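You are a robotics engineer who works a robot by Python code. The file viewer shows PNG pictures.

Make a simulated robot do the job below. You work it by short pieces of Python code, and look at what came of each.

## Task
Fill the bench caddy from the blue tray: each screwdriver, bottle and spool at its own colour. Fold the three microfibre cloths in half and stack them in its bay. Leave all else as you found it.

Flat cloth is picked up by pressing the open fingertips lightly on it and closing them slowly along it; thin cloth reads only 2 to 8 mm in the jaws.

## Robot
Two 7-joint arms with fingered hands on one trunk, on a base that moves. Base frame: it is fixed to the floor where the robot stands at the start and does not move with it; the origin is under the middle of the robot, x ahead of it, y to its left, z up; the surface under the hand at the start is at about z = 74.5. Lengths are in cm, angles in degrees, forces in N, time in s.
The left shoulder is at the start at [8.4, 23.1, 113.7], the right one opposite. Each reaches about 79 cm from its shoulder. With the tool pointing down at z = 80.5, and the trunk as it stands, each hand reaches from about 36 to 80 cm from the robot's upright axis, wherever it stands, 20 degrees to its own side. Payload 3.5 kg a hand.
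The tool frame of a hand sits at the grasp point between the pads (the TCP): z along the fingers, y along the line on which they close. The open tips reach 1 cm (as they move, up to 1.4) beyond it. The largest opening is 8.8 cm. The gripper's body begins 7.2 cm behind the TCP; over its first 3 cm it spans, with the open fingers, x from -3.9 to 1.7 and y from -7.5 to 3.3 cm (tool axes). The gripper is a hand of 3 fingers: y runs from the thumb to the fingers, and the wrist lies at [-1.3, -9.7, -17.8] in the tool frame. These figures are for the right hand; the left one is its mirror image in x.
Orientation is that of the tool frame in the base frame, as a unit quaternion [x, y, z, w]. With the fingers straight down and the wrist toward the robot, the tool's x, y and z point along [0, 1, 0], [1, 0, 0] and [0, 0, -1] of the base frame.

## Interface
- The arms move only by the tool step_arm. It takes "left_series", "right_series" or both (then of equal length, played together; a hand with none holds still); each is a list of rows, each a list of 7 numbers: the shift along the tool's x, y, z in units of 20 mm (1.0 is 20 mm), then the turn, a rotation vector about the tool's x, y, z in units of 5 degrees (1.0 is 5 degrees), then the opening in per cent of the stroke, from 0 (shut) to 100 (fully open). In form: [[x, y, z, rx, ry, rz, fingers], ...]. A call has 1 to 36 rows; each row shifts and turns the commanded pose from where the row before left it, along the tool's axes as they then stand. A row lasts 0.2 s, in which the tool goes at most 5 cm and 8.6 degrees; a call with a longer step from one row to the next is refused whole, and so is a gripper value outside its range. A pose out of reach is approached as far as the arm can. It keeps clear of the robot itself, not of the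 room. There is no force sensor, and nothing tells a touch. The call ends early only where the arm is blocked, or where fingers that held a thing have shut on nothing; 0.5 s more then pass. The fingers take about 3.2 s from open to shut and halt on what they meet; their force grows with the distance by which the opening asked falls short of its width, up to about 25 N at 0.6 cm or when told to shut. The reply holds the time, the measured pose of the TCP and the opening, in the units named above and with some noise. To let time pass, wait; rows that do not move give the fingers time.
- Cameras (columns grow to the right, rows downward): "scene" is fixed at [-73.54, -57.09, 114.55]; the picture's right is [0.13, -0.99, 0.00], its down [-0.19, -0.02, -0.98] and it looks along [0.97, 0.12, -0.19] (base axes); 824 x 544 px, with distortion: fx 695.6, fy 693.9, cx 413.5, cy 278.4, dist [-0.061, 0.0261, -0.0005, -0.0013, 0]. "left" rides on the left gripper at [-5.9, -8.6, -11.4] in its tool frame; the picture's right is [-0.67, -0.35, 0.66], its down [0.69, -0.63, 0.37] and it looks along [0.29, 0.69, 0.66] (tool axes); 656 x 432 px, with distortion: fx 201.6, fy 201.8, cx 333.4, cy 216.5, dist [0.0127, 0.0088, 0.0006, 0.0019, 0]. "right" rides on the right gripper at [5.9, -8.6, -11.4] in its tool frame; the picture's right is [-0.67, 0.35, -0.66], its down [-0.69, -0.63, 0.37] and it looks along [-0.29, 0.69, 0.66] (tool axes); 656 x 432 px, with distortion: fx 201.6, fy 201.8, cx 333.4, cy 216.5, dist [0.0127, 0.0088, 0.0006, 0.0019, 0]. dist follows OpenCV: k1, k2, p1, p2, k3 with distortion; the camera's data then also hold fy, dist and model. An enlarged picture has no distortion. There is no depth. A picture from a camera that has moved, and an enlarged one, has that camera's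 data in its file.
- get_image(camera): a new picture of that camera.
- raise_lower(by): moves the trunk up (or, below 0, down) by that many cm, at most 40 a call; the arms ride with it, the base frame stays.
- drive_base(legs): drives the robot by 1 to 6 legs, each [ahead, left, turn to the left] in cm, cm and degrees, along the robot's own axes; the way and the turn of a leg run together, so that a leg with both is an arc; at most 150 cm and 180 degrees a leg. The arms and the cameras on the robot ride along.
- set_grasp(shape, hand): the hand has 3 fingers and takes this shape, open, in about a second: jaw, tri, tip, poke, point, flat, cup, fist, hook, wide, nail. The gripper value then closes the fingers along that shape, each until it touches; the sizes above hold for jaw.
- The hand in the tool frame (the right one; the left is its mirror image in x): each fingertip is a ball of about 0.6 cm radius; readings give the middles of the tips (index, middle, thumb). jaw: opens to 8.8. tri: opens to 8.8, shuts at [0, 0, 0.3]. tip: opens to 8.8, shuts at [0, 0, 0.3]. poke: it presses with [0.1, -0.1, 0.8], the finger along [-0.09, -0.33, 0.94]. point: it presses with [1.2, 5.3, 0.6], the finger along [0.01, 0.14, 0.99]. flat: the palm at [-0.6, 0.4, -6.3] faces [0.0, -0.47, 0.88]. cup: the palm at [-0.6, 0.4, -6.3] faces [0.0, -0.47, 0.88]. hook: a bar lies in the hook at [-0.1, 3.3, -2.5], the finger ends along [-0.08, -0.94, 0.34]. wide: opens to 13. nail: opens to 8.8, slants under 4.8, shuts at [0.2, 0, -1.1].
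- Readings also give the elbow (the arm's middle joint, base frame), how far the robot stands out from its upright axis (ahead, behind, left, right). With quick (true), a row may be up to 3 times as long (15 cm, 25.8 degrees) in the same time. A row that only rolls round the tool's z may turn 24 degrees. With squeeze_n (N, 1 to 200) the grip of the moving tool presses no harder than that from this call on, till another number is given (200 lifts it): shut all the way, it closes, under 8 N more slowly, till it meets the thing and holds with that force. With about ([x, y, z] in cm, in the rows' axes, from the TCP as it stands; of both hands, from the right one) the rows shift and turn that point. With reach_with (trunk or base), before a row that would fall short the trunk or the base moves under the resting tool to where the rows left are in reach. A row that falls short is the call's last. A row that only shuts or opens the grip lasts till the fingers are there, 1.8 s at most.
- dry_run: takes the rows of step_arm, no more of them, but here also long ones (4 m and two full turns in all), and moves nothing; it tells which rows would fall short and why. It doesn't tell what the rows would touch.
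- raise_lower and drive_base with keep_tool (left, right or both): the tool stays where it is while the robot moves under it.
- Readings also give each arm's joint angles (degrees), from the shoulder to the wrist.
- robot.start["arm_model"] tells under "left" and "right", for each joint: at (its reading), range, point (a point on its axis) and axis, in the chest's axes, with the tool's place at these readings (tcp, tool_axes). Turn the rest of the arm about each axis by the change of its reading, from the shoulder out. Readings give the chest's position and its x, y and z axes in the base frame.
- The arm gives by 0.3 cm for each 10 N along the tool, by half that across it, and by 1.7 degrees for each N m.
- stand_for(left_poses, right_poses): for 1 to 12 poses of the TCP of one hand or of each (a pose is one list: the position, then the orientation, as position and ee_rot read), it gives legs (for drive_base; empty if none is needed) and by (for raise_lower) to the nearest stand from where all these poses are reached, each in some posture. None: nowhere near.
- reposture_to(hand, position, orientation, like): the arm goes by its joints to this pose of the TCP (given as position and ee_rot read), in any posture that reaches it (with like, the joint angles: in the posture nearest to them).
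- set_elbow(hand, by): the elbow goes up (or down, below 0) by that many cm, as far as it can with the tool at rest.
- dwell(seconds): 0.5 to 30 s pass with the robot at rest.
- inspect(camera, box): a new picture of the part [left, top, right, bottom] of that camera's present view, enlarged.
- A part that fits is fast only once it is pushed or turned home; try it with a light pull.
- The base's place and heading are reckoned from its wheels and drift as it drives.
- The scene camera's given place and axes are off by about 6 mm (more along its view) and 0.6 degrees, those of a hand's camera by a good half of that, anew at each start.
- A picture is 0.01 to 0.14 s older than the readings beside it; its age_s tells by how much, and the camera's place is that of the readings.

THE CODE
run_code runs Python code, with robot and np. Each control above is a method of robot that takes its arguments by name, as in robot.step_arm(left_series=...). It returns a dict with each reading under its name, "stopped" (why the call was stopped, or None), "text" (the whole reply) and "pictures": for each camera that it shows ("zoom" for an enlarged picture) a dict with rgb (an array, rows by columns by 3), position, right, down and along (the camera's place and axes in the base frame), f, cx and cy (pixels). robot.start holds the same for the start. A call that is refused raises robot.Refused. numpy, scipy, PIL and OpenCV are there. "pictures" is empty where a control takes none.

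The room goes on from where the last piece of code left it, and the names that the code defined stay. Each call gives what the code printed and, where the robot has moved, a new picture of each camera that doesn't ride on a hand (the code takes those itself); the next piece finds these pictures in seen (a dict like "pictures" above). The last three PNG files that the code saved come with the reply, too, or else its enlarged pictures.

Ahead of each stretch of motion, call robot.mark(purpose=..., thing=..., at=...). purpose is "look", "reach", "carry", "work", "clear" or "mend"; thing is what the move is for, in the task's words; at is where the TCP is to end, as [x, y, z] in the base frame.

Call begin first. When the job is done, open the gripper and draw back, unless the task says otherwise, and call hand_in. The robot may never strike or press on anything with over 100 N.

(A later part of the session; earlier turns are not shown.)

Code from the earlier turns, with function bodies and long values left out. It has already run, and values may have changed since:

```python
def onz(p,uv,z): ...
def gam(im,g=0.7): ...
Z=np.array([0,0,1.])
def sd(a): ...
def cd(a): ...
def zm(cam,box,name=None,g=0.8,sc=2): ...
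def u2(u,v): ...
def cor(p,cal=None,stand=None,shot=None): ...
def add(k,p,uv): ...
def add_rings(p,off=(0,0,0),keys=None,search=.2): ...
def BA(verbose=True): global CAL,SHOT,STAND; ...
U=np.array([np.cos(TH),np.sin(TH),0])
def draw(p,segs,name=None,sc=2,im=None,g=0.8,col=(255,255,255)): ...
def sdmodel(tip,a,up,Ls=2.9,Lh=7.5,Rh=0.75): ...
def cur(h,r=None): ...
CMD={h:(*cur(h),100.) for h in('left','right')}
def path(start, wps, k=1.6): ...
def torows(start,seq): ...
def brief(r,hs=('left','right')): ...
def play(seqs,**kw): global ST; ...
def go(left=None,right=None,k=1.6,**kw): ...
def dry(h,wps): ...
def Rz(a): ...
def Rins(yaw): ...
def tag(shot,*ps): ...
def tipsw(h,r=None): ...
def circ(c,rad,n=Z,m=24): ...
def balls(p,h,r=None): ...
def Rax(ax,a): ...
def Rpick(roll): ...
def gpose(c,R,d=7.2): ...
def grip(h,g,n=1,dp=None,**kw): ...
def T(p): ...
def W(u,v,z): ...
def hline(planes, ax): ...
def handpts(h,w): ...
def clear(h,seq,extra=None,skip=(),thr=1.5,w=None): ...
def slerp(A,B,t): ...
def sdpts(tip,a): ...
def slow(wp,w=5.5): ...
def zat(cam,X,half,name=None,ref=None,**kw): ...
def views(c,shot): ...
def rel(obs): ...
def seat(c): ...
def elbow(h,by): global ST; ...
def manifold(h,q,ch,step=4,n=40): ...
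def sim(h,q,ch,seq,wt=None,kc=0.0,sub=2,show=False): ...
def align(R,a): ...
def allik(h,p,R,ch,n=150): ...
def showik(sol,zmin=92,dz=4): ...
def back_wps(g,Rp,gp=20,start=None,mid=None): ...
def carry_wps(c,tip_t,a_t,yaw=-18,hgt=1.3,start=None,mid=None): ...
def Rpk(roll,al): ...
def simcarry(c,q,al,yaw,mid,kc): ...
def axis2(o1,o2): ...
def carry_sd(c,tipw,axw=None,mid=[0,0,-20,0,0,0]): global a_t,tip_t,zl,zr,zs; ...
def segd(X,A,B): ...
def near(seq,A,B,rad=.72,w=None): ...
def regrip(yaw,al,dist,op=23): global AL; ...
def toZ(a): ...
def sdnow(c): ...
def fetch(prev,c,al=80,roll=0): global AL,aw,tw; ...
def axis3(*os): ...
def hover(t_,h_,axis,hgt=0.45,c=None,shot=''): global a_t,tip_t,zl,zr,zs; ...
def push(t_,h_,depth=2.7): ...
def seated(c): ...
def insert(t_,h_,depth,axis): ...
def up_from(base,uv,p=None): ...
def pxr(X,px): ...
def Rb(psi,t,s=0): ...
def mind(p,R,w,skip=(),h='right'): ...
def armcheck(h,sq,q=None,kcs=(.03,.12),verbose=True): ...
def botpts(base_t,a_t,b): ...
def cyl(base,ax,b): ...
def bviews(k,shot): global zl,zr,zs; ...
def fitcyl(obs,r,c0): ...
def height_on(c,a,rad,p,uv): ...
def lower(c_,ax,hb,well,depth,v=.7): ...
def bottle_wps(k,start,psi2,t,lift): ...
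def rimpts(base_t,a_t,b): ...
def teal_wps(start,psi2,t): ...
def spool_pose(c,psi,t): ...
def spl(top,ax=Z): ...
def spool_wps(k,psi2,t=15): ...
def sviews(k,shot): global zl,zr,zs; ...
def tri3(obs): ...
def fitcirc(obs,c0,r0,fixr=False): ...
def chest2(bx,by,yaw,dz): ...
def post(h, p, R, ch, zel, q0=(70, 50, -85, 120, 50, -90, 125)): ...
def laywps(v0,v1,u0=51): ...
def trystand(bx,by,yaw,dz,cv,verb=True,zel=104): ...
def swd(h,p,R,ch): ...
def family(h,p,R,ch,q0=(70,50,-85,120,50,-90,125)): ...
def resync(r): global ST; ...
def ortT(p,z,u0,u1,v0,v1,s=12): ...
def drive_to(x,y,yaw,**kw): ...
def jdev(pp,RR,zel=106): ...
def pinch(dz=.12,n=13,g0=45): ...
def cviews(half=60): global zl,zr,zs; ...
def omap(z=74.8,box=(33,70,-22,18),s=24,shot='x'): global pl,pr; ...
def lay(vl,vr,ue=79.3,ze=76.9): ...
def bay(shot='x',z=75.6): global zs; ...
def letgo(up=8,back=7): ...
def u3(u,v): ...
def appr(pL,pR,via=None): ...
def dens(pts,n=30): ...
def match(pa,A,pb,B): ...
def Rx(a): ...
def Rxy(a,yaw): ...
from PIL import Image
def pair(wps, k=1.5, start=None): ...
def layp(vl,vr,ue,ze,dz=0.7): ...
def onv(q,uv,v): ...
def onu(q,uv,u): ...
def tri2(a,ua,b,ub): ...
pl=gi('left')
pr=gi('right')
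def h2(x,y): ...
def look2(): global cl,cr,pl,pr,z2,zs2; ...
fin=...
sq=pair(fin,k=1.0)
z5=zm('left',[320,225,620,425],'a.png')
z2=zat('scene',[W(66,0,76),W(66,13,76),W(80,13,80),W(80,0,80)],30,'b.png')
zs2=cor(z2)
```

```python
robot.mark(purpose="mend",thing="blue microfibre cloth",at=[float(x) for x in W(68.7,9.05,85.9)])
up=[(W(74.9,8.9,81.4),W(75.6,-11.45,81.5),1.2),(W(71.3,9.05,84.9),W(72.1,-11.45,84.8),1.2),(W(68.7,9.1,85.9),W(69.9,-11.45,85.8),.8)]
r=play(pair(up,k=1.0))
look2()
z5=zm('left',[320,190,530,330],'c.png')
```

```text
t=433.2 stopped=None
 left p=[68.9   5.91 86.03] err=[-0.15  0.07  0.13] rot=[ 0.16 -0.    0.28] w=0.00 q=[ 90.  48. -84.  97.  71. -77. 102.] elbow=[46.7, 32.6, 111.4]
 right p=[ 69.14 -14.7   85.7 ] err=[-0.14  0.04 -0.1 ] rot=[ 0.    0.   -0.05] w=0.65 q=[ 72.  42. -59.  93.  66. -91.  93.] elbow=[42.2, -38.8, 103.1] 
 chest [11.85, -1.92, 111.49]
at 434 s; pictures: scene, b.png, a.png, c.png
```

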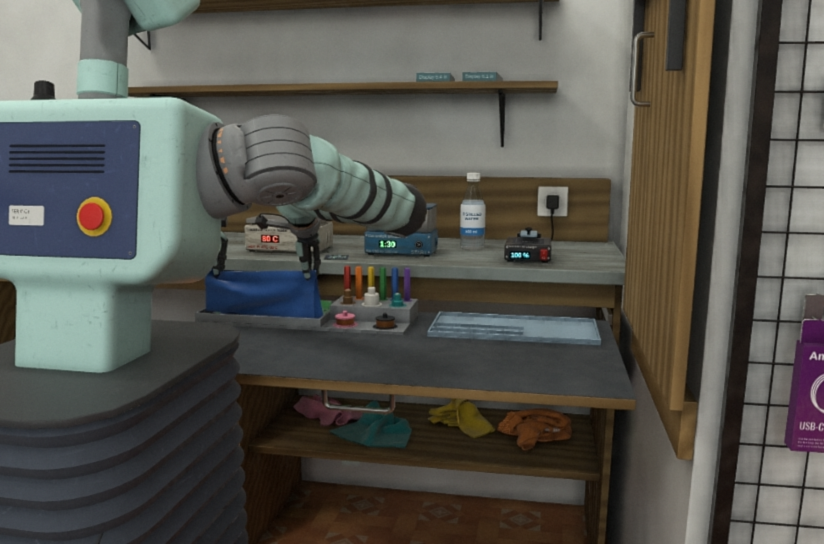

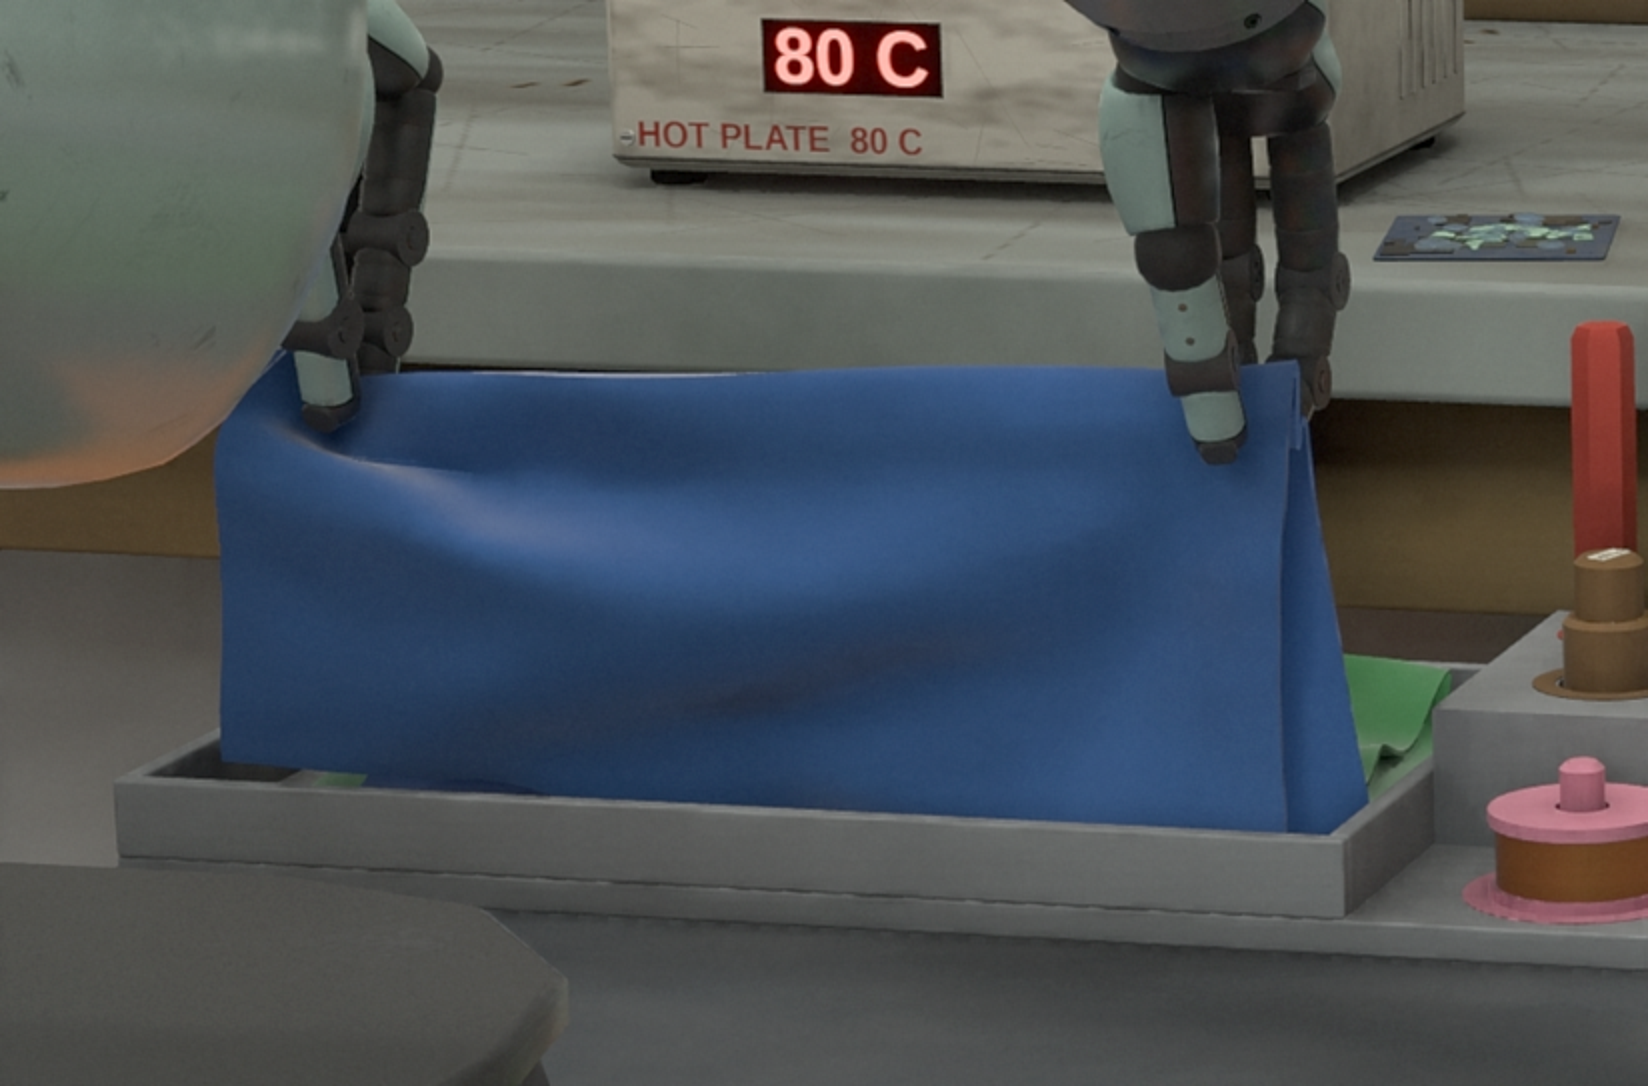

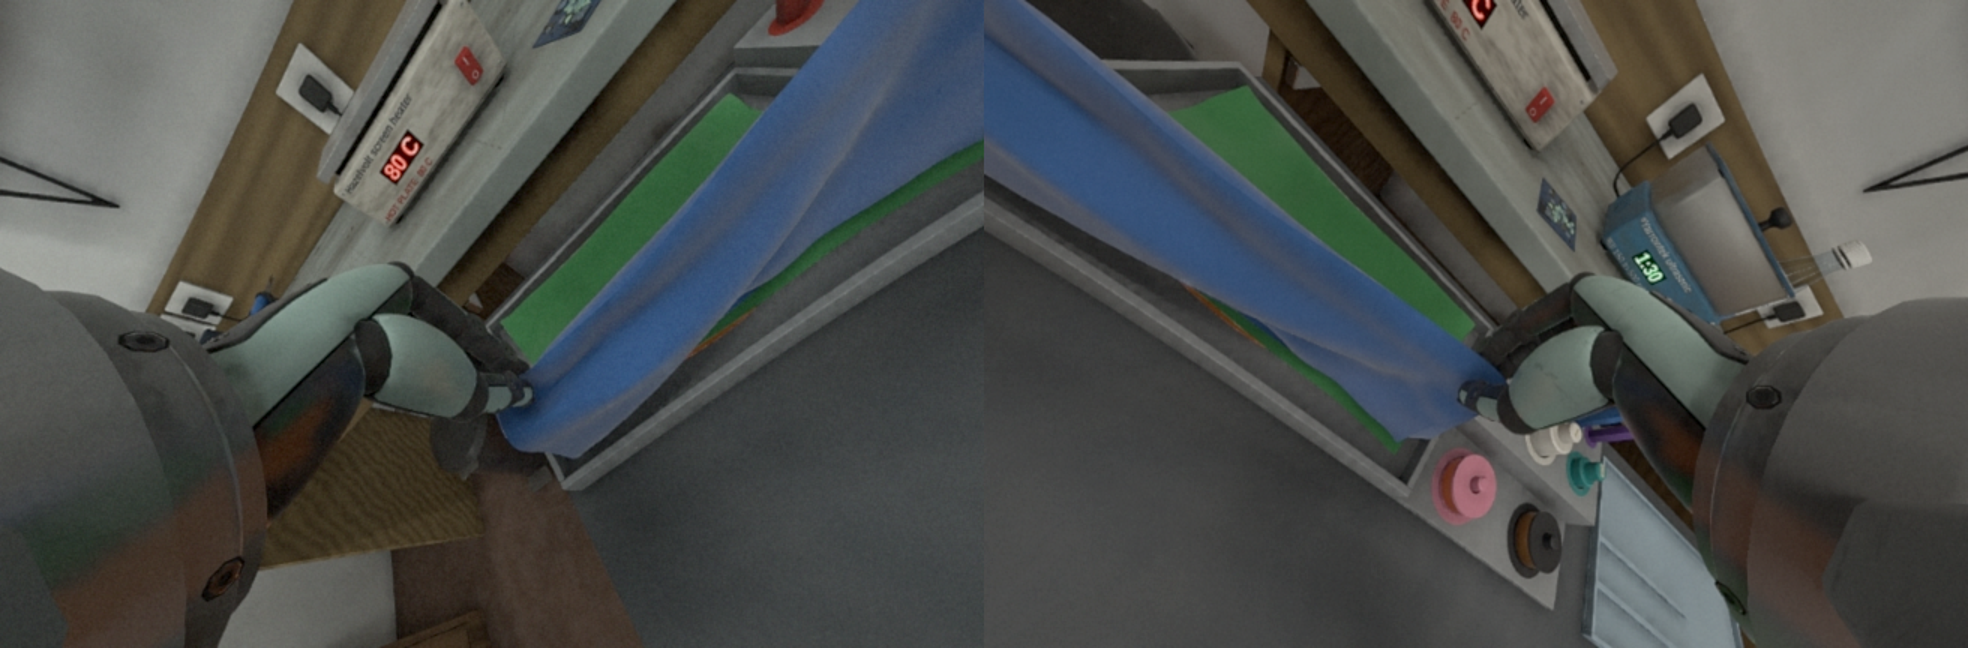

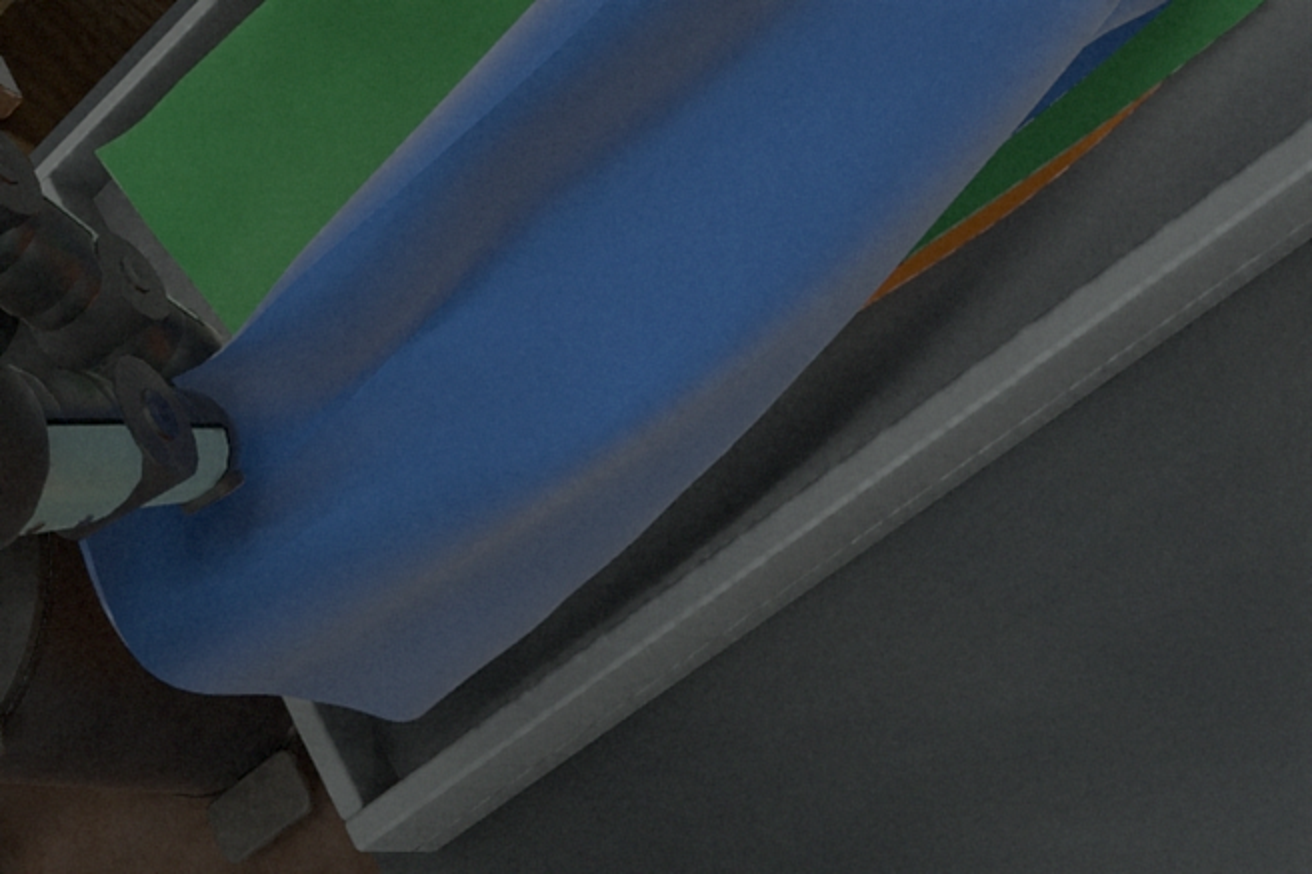

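```python
c5=cor(z5)
print('near-left',tri2(zs2,u2(222,762),c5,u2(408,720)))
for px in[(560,605),(700,475),(860,310)]:
    print(px,[np.round(T(onz(c5,u2(*px),z)),1) for z in(76.5,77.2,78)])
for px in[(340,772),(440,780),(540,790)]:
    print('scene edge',px,[np.round(onu(zs2,u2(*px),u),1) for u in(66.5,67.5,68.5,69.5)])
print('far edge',[np.round(T(onz(c5,u2(*px),76.0)),1) for px in[(1020,130),(1165,8)]])
omap(76.1,(60,88,-19,17),22,'b11');Image.open('a.png').save('c.png')
z6=zm('right',[150,185,340,315],'a.png')
```

```text
near-left (array([66.76, 11.77, 77.4 ]), np.float64(0.04027109414508571))
(560, 605) [array([67.1,  8.9, 76.5]), array([66.8,  8.7, 77.2]), array([66.6,  8.5, 78. ])]
(700, 475) [array([67.4,  5.9, 76.5]), array([67.1,  5.8, 77.2]), array([66.9,  5.7, 78. ])]
(860, 310) [array([67.9,  2.5, 76.5]), array([67.6,  2.5, 77.2]), array([67.3,  2.5, 78. ])]
scene edge (340, 772) [array([66.5,  8.7, 77.4]), array([67.5,  9.2, 77.1]), array([68.5,  9.7, 76.8]), array([69.5, 10.2, 76.6])]
scene edge (440, 780) [array([66.5,  6.3, 77.3]), array([67.5,  6.8, 77. ]), array([68.5,  7.3, 76.8]), array([69.5,  7.8, 76.5])]
scene edge (540, 790) [array([66.5,  3.9, 77.2]), array([67.5,  4.4, 76.9]), array([68.5,  4.9, 76.7]), array([69.5,  5.3, 76.4])]
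far edge [array([68.7, -1. , 76. ]), array([68.8, -3.4, 76. ])]
at 434 s; pictures: c.png, a.png
```

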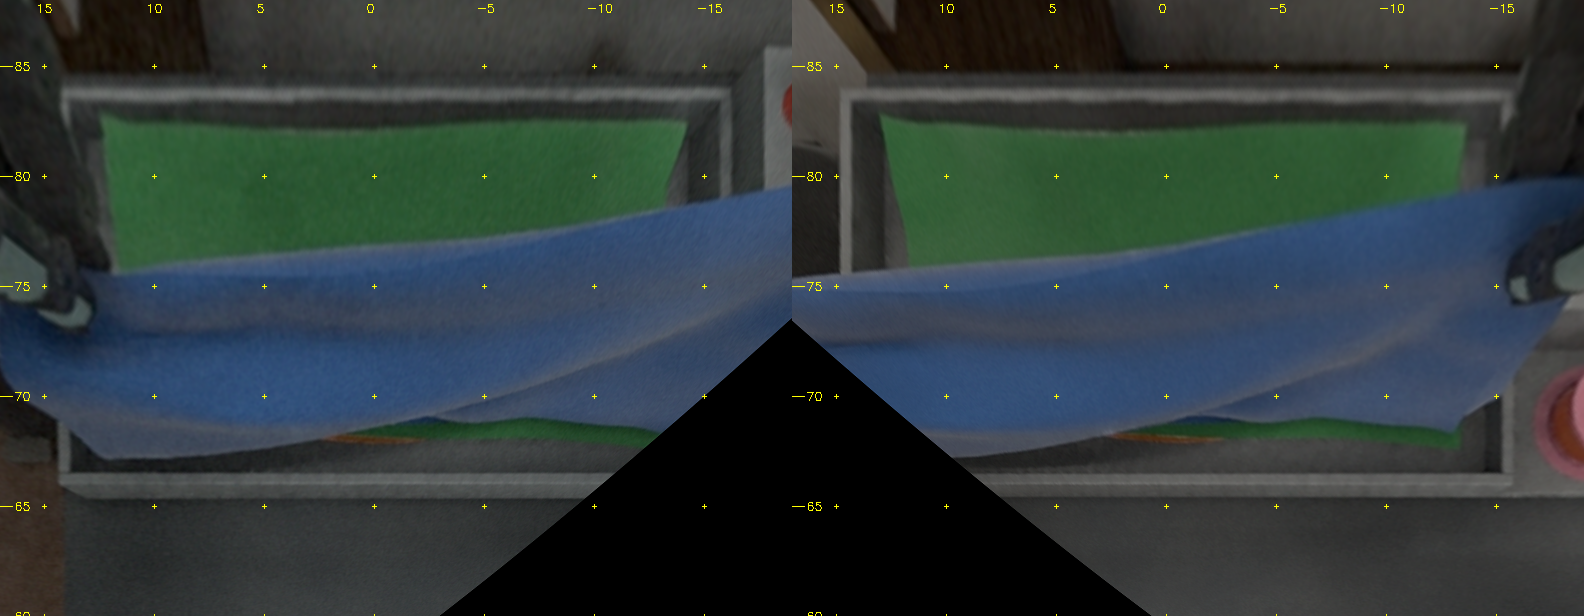

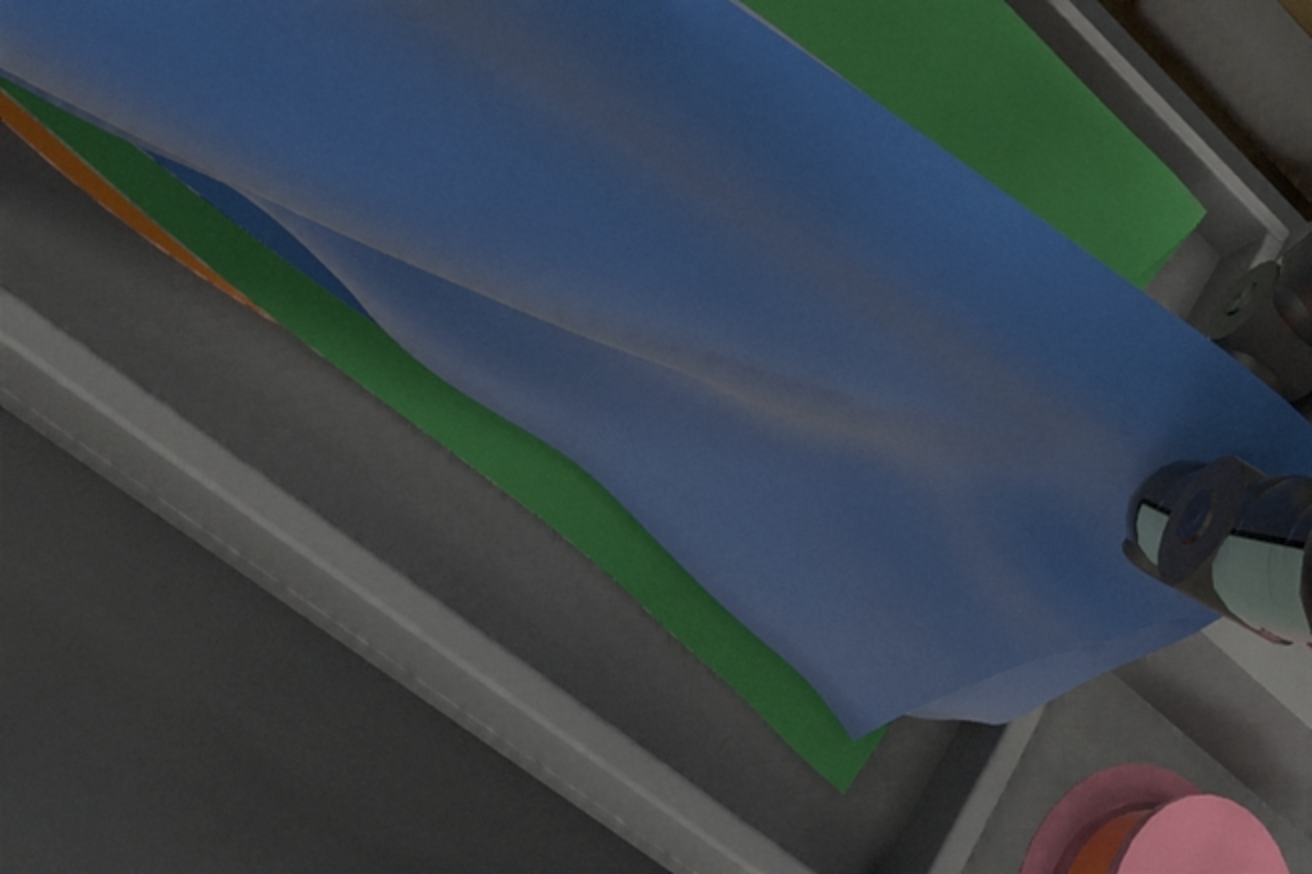

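```python
robot.mark(purpose="carry",thing="blue microfibre cloth",at=[float(x) for x in W(78.1,9.05,78.3)])
fin=[(W(69.7,9.05,84.95),W(70.6,-11.45,85.4),.6),(W(72.3,9.05,84.1),W(72.4,-11.45,84.2),.9),(W(75.0,9.05,82.3),W(74.6,-11.45,82.2),1.),(W(77.0,9.05,80.1),W(76.4,-11.45,80.2),1.),(W(78.1,9.05,78.3),W(77.6,-11.45,78.6),.8)]
sq=pair(fin,k=1.0)
for h in sq: clear(h,sq[h])
r=play(sq)
look2()
omap(76.3,(60,88,-19,17),22,'b12');Image.open('a.png').save('c.png')
Image.fromarray(np.hstack([gam(pl['rgb'],.75),gam(pr['rgb'],.75)])).resize((1968,648),Image.BICUBIC).save('a.png')
```

```text
clear left 16 {}
clear right 16 {}
t=437.4 stopped=None
 left p=[78.36  5.43 78.41] err=[-0.08  0.08  0.11] rot=[0.08 0.08 0.28] w=0.00 q=[ 84.  31. -83.  59.  68. -58.  78.] elbow=[47.8, 25.2, 105.5]
 right p=[ 76.93 -15.1   78.51] err=[-0.04  0.   -0.09] rot=[-0.01 -0.32 -0.05] w=0.65 q=[ 73.  29. -61.  61.  57. -69.  73.] elbow=[43.7, -32.6, 100.8] 
 chest [11.9, -1.93, 111.49]
at 437 s; pictures: scene, b.png, c.png, a.png
```

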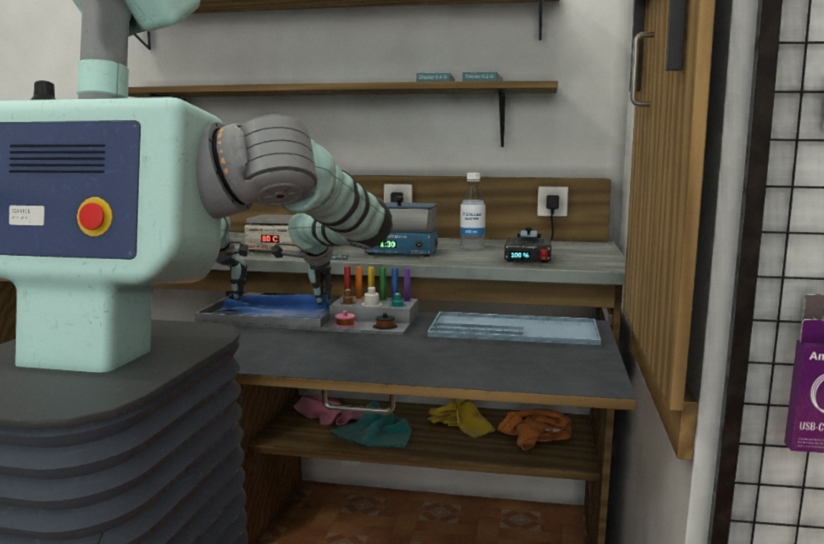

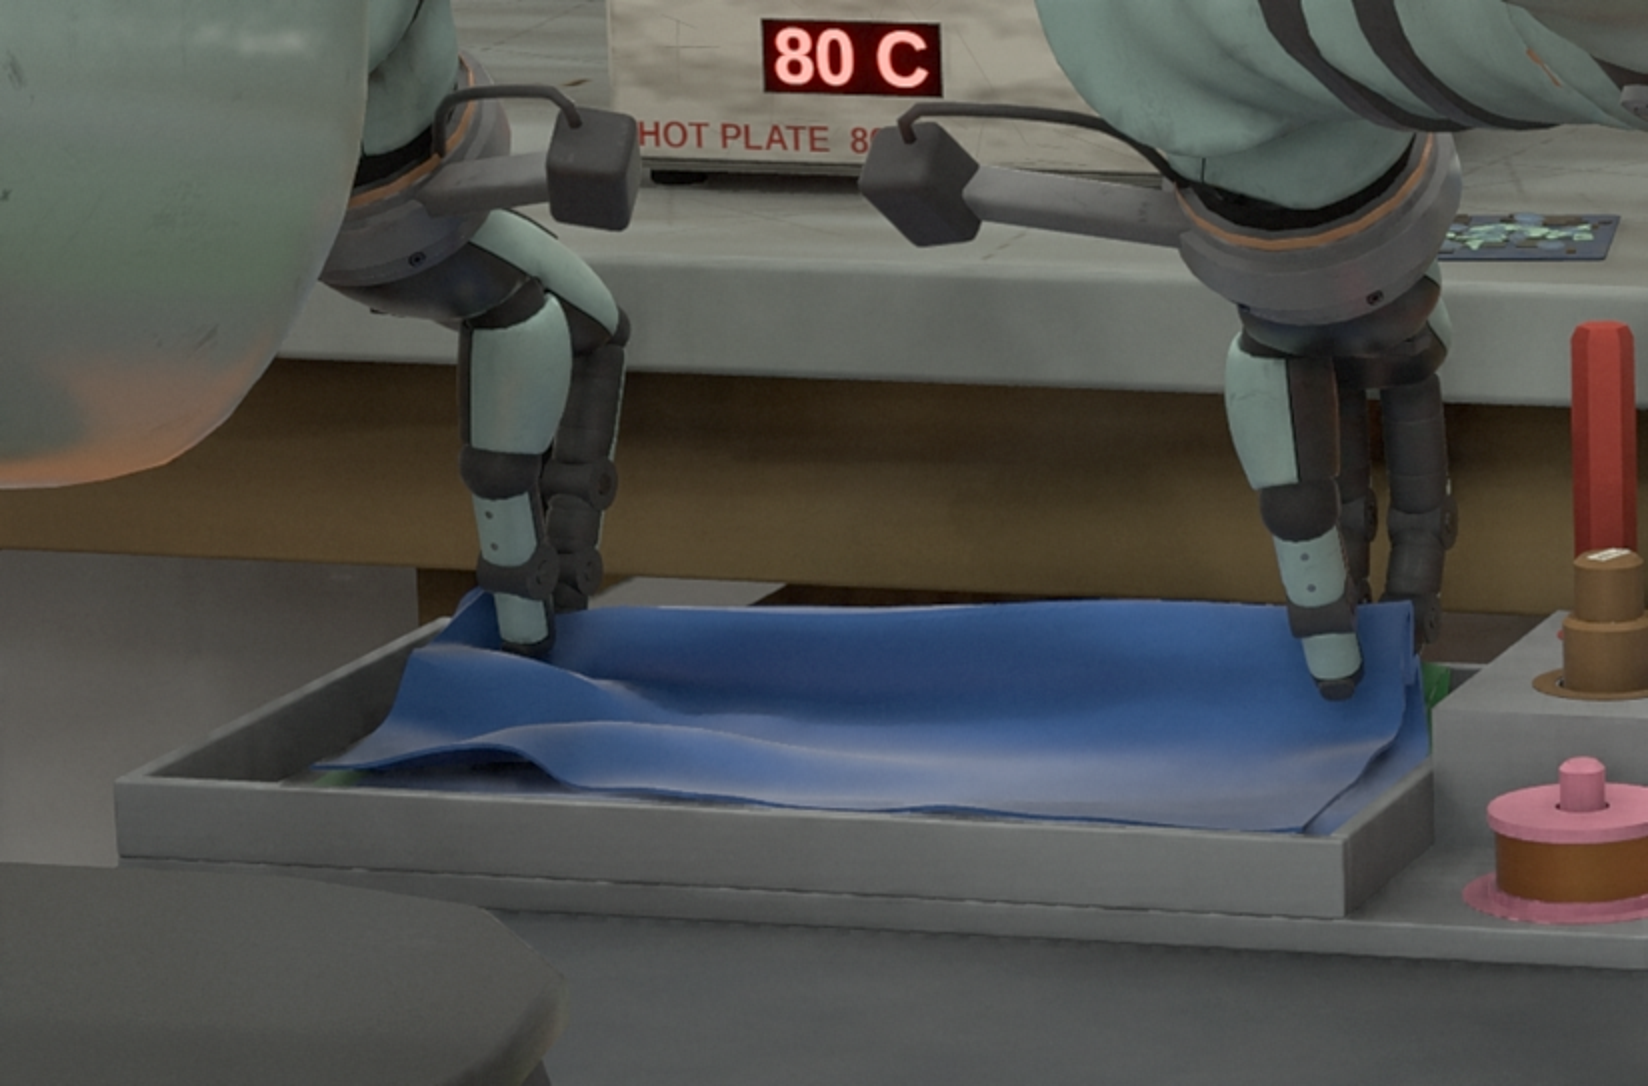

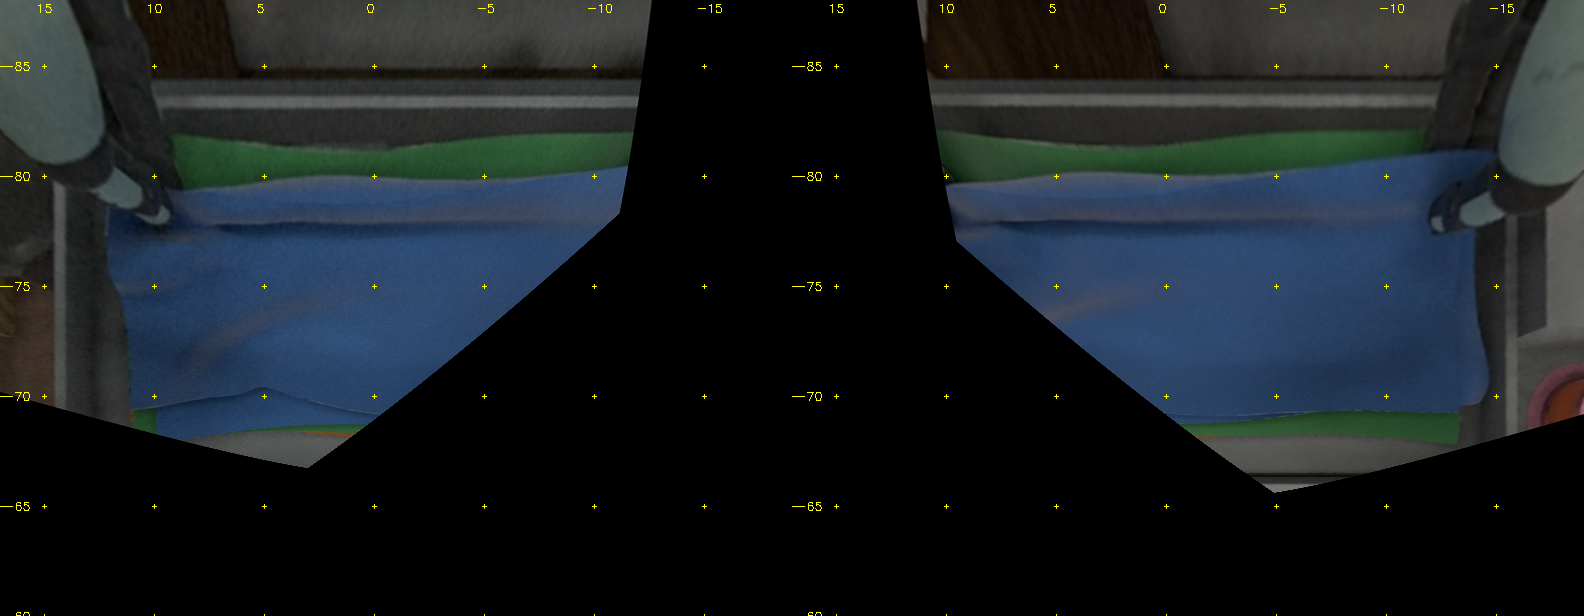

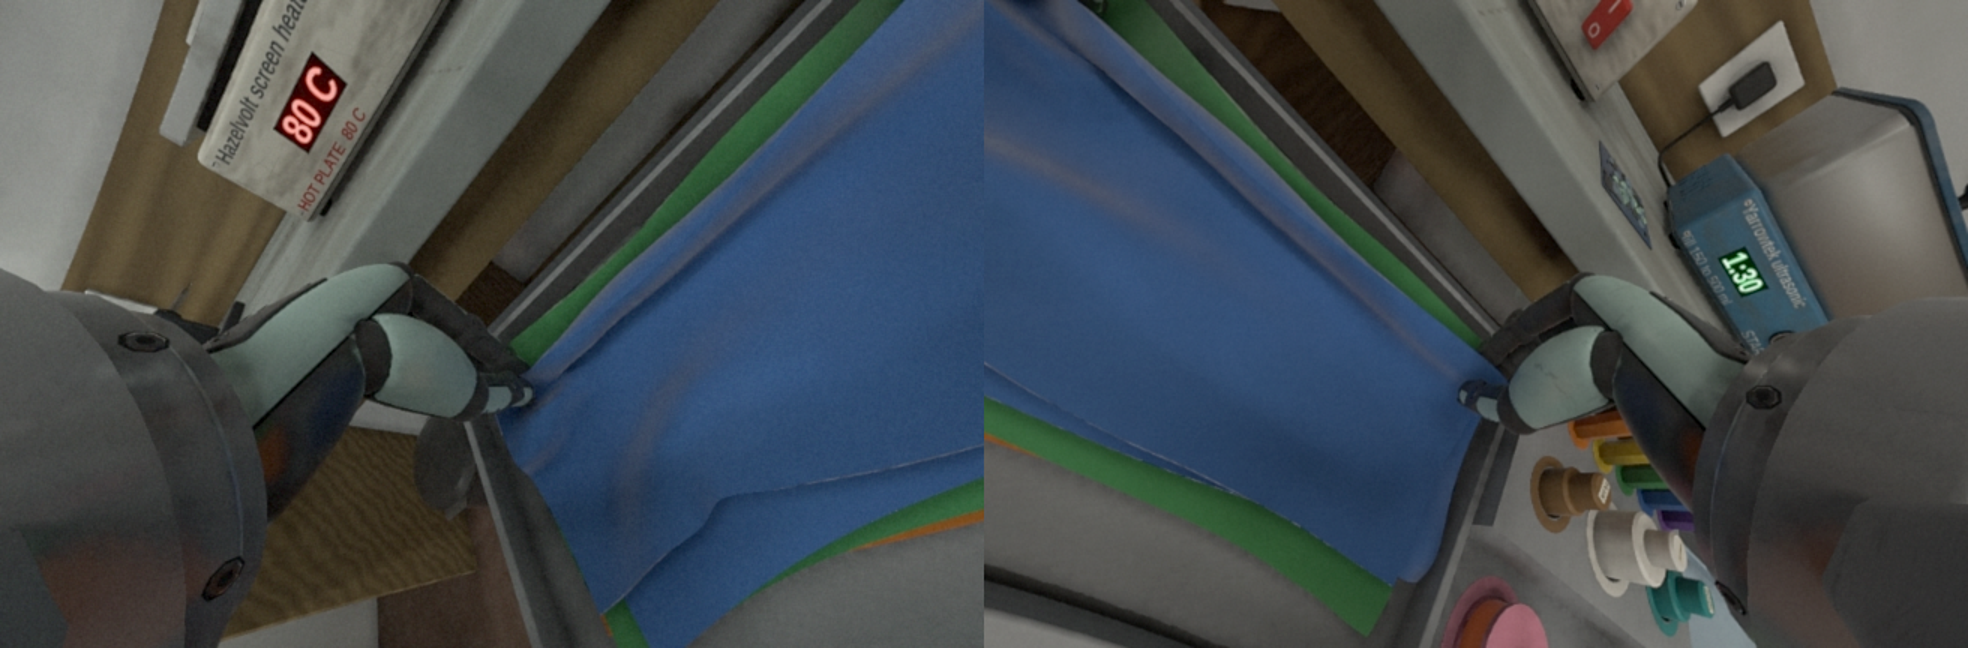

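```python
z5=zm('left',[300,180,480,300],'a.png');z4=zm('right',[0,0,150,100],'c.png')
z2=zat('scene',[W(70,3,76),W(70,13,76),W(80,13,80),W(80,3,80)],22,'b.png');zs2=cor(z2)
```

```text
at 437 s; pictures: a.png, c.png, b.png
```

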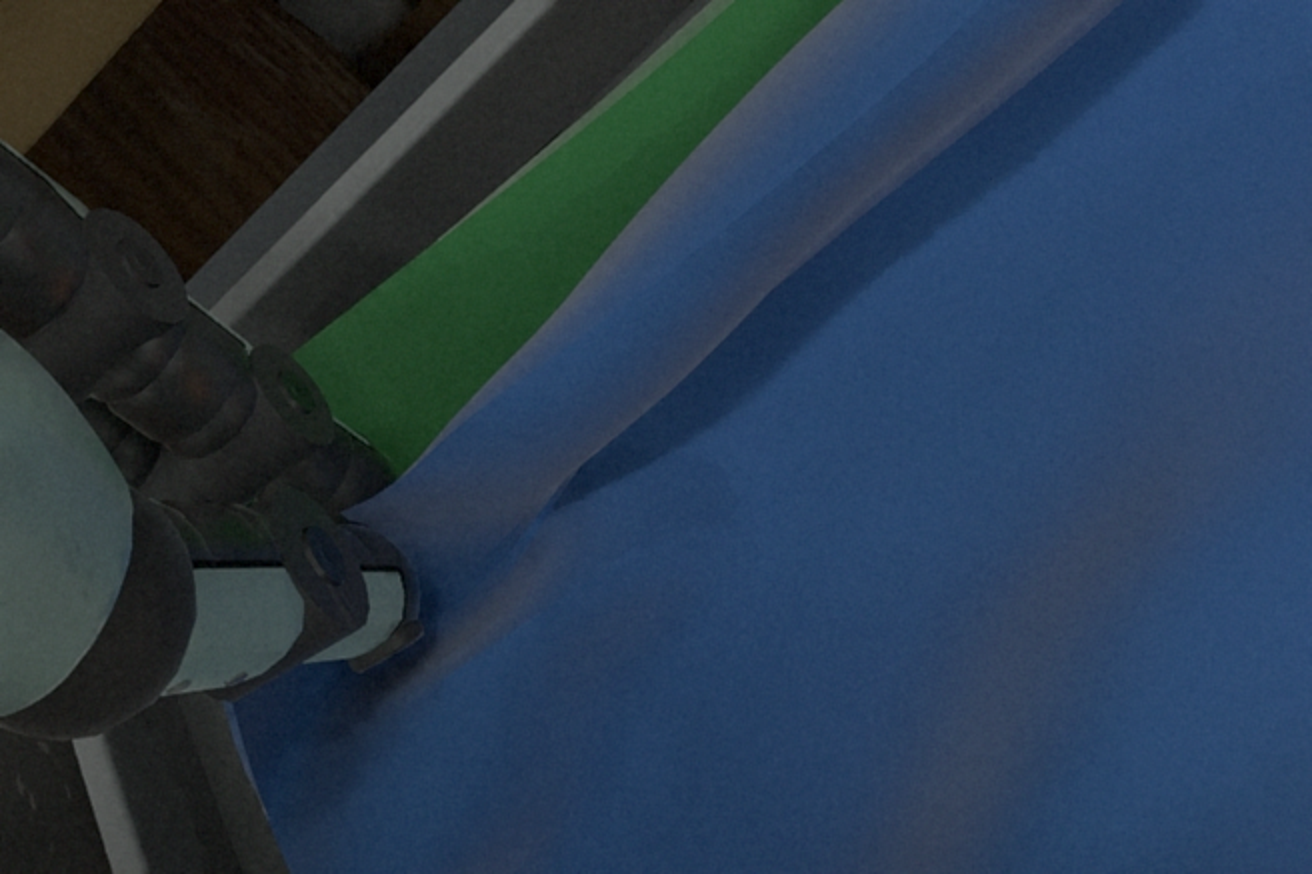

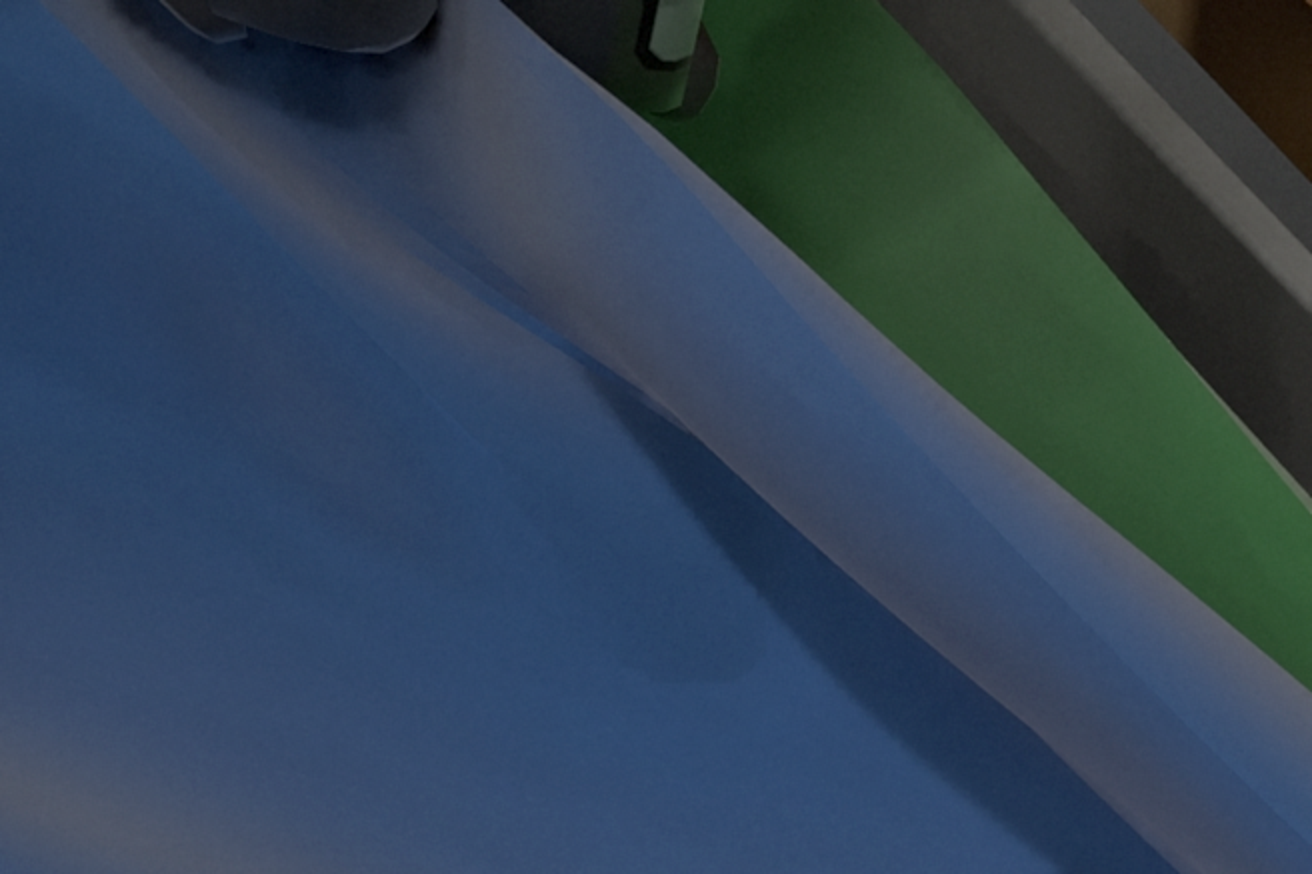

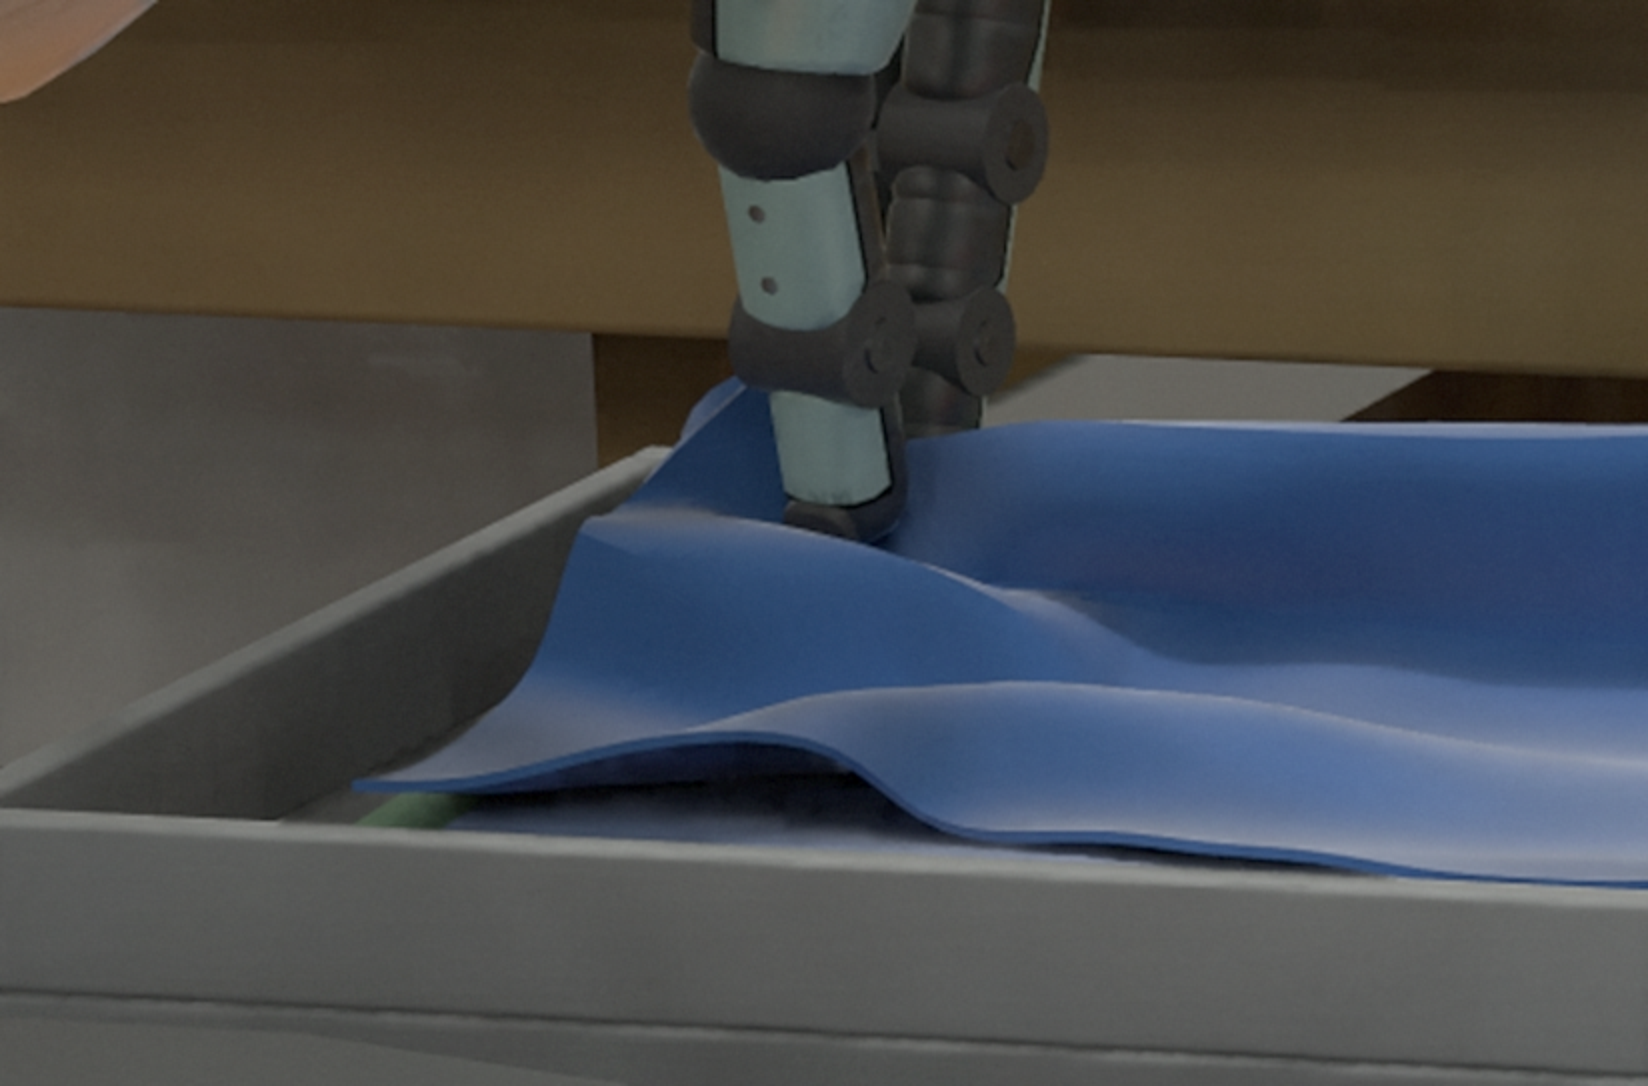

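```python
sq={}
for h,f in(('left',.85),('right',1.)):
    p,R,g=CMD[h]
    s=[(p+U*a*f+Z*b,R,g_) for a,b,g_ in[(.2,.1,10),(.5,.35,17),(1.0,.65,22),(1.7,.95,24),(2.3,1.3,25),(2.5,2.0,27)]]
    sq[h]=s+path(s[-1],[(p+U*1.8*f+Z*4,R,32,1.1),(p-U*7+Z*9,R,45,2.2)],k=1.0)
n=max(len(s) for s in sq.values())
for h in sq: clear(h,sq[h],thr=2.5)
```

```text
clear left 14 {'slab': (0.74, 'midP', 5), 'bayB': (1.32, 'idx', 3), 'plate': (2.15, 'idx', 0)}
clear right 14 {'slab': (0.86, 'midP', 5), 'block': (2.1, 'mid', 0), 'bayB': (1.7, 'idx', 3), 'bayR': (2.35, 'mid', 0), 'plate': (2.45, 'idx', 0)}
at 437 s; pictures: none, as the robot has not moved
```

```python
sq={}
for h,f in(('left',.72),('right',.95)):
    p,R,g=CMD[h]
    s=[(p+U*a*f+Z*b,R,g_) for a,b,g_ in[(.2,.1,10),(.5,.35,16),(1.0,.65,19),(1.6,.95,20),(2.0,1.3,20),(2.0,2.0,22)]]
    sq[h]=s+path(s[-1],[(p+U*1.2*f+Z*3.8,R,26,1.1),(p-U*7+Z*9,R,45,2.2)],k=1.0)
for h in sq: clear(h,sq[h],thr=2.0)
robot.mark(purpose="clear",thing="blue microfibre cloth",at=[float(x) for x in sq['right'][-1][0]])
r=play(sq,squeeze_n=25)
bay('b13',76.4)
```

```text
clear left 14 {'slab': (1.56, 'midP', 5), 'bayB': (1.57, 'idx', 3)}
clear right 14 {'slab': (1.6, 'midP', 5), 'bayB': (1.89, 'idx', 3)}
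t=440.7 stopped=None
 left p=[71.27  5.81 87.42] err=[-0.18  0.13  0.12] rot=[ 0.16 -0.    0.28] w=3.94 q=[ 90.  47. -83.  91.  74. -76.  97.] elbow=[47.0, 31.7, 111.7]
 right p=[ 69.91 -14.75  87.52] err=[-0.07  0.02 -0.08] rot=[ 0.08 -0.24 -0.05] w=3.89 q=[ 74.  42. -58.  92.  68. -92.  92.] elbow=[42.6, -38.6, 104.1] 
 chest [11.85, -1.92, 111.55]
at 441 s; pictures: scene, a.png, c.png, b.png
```

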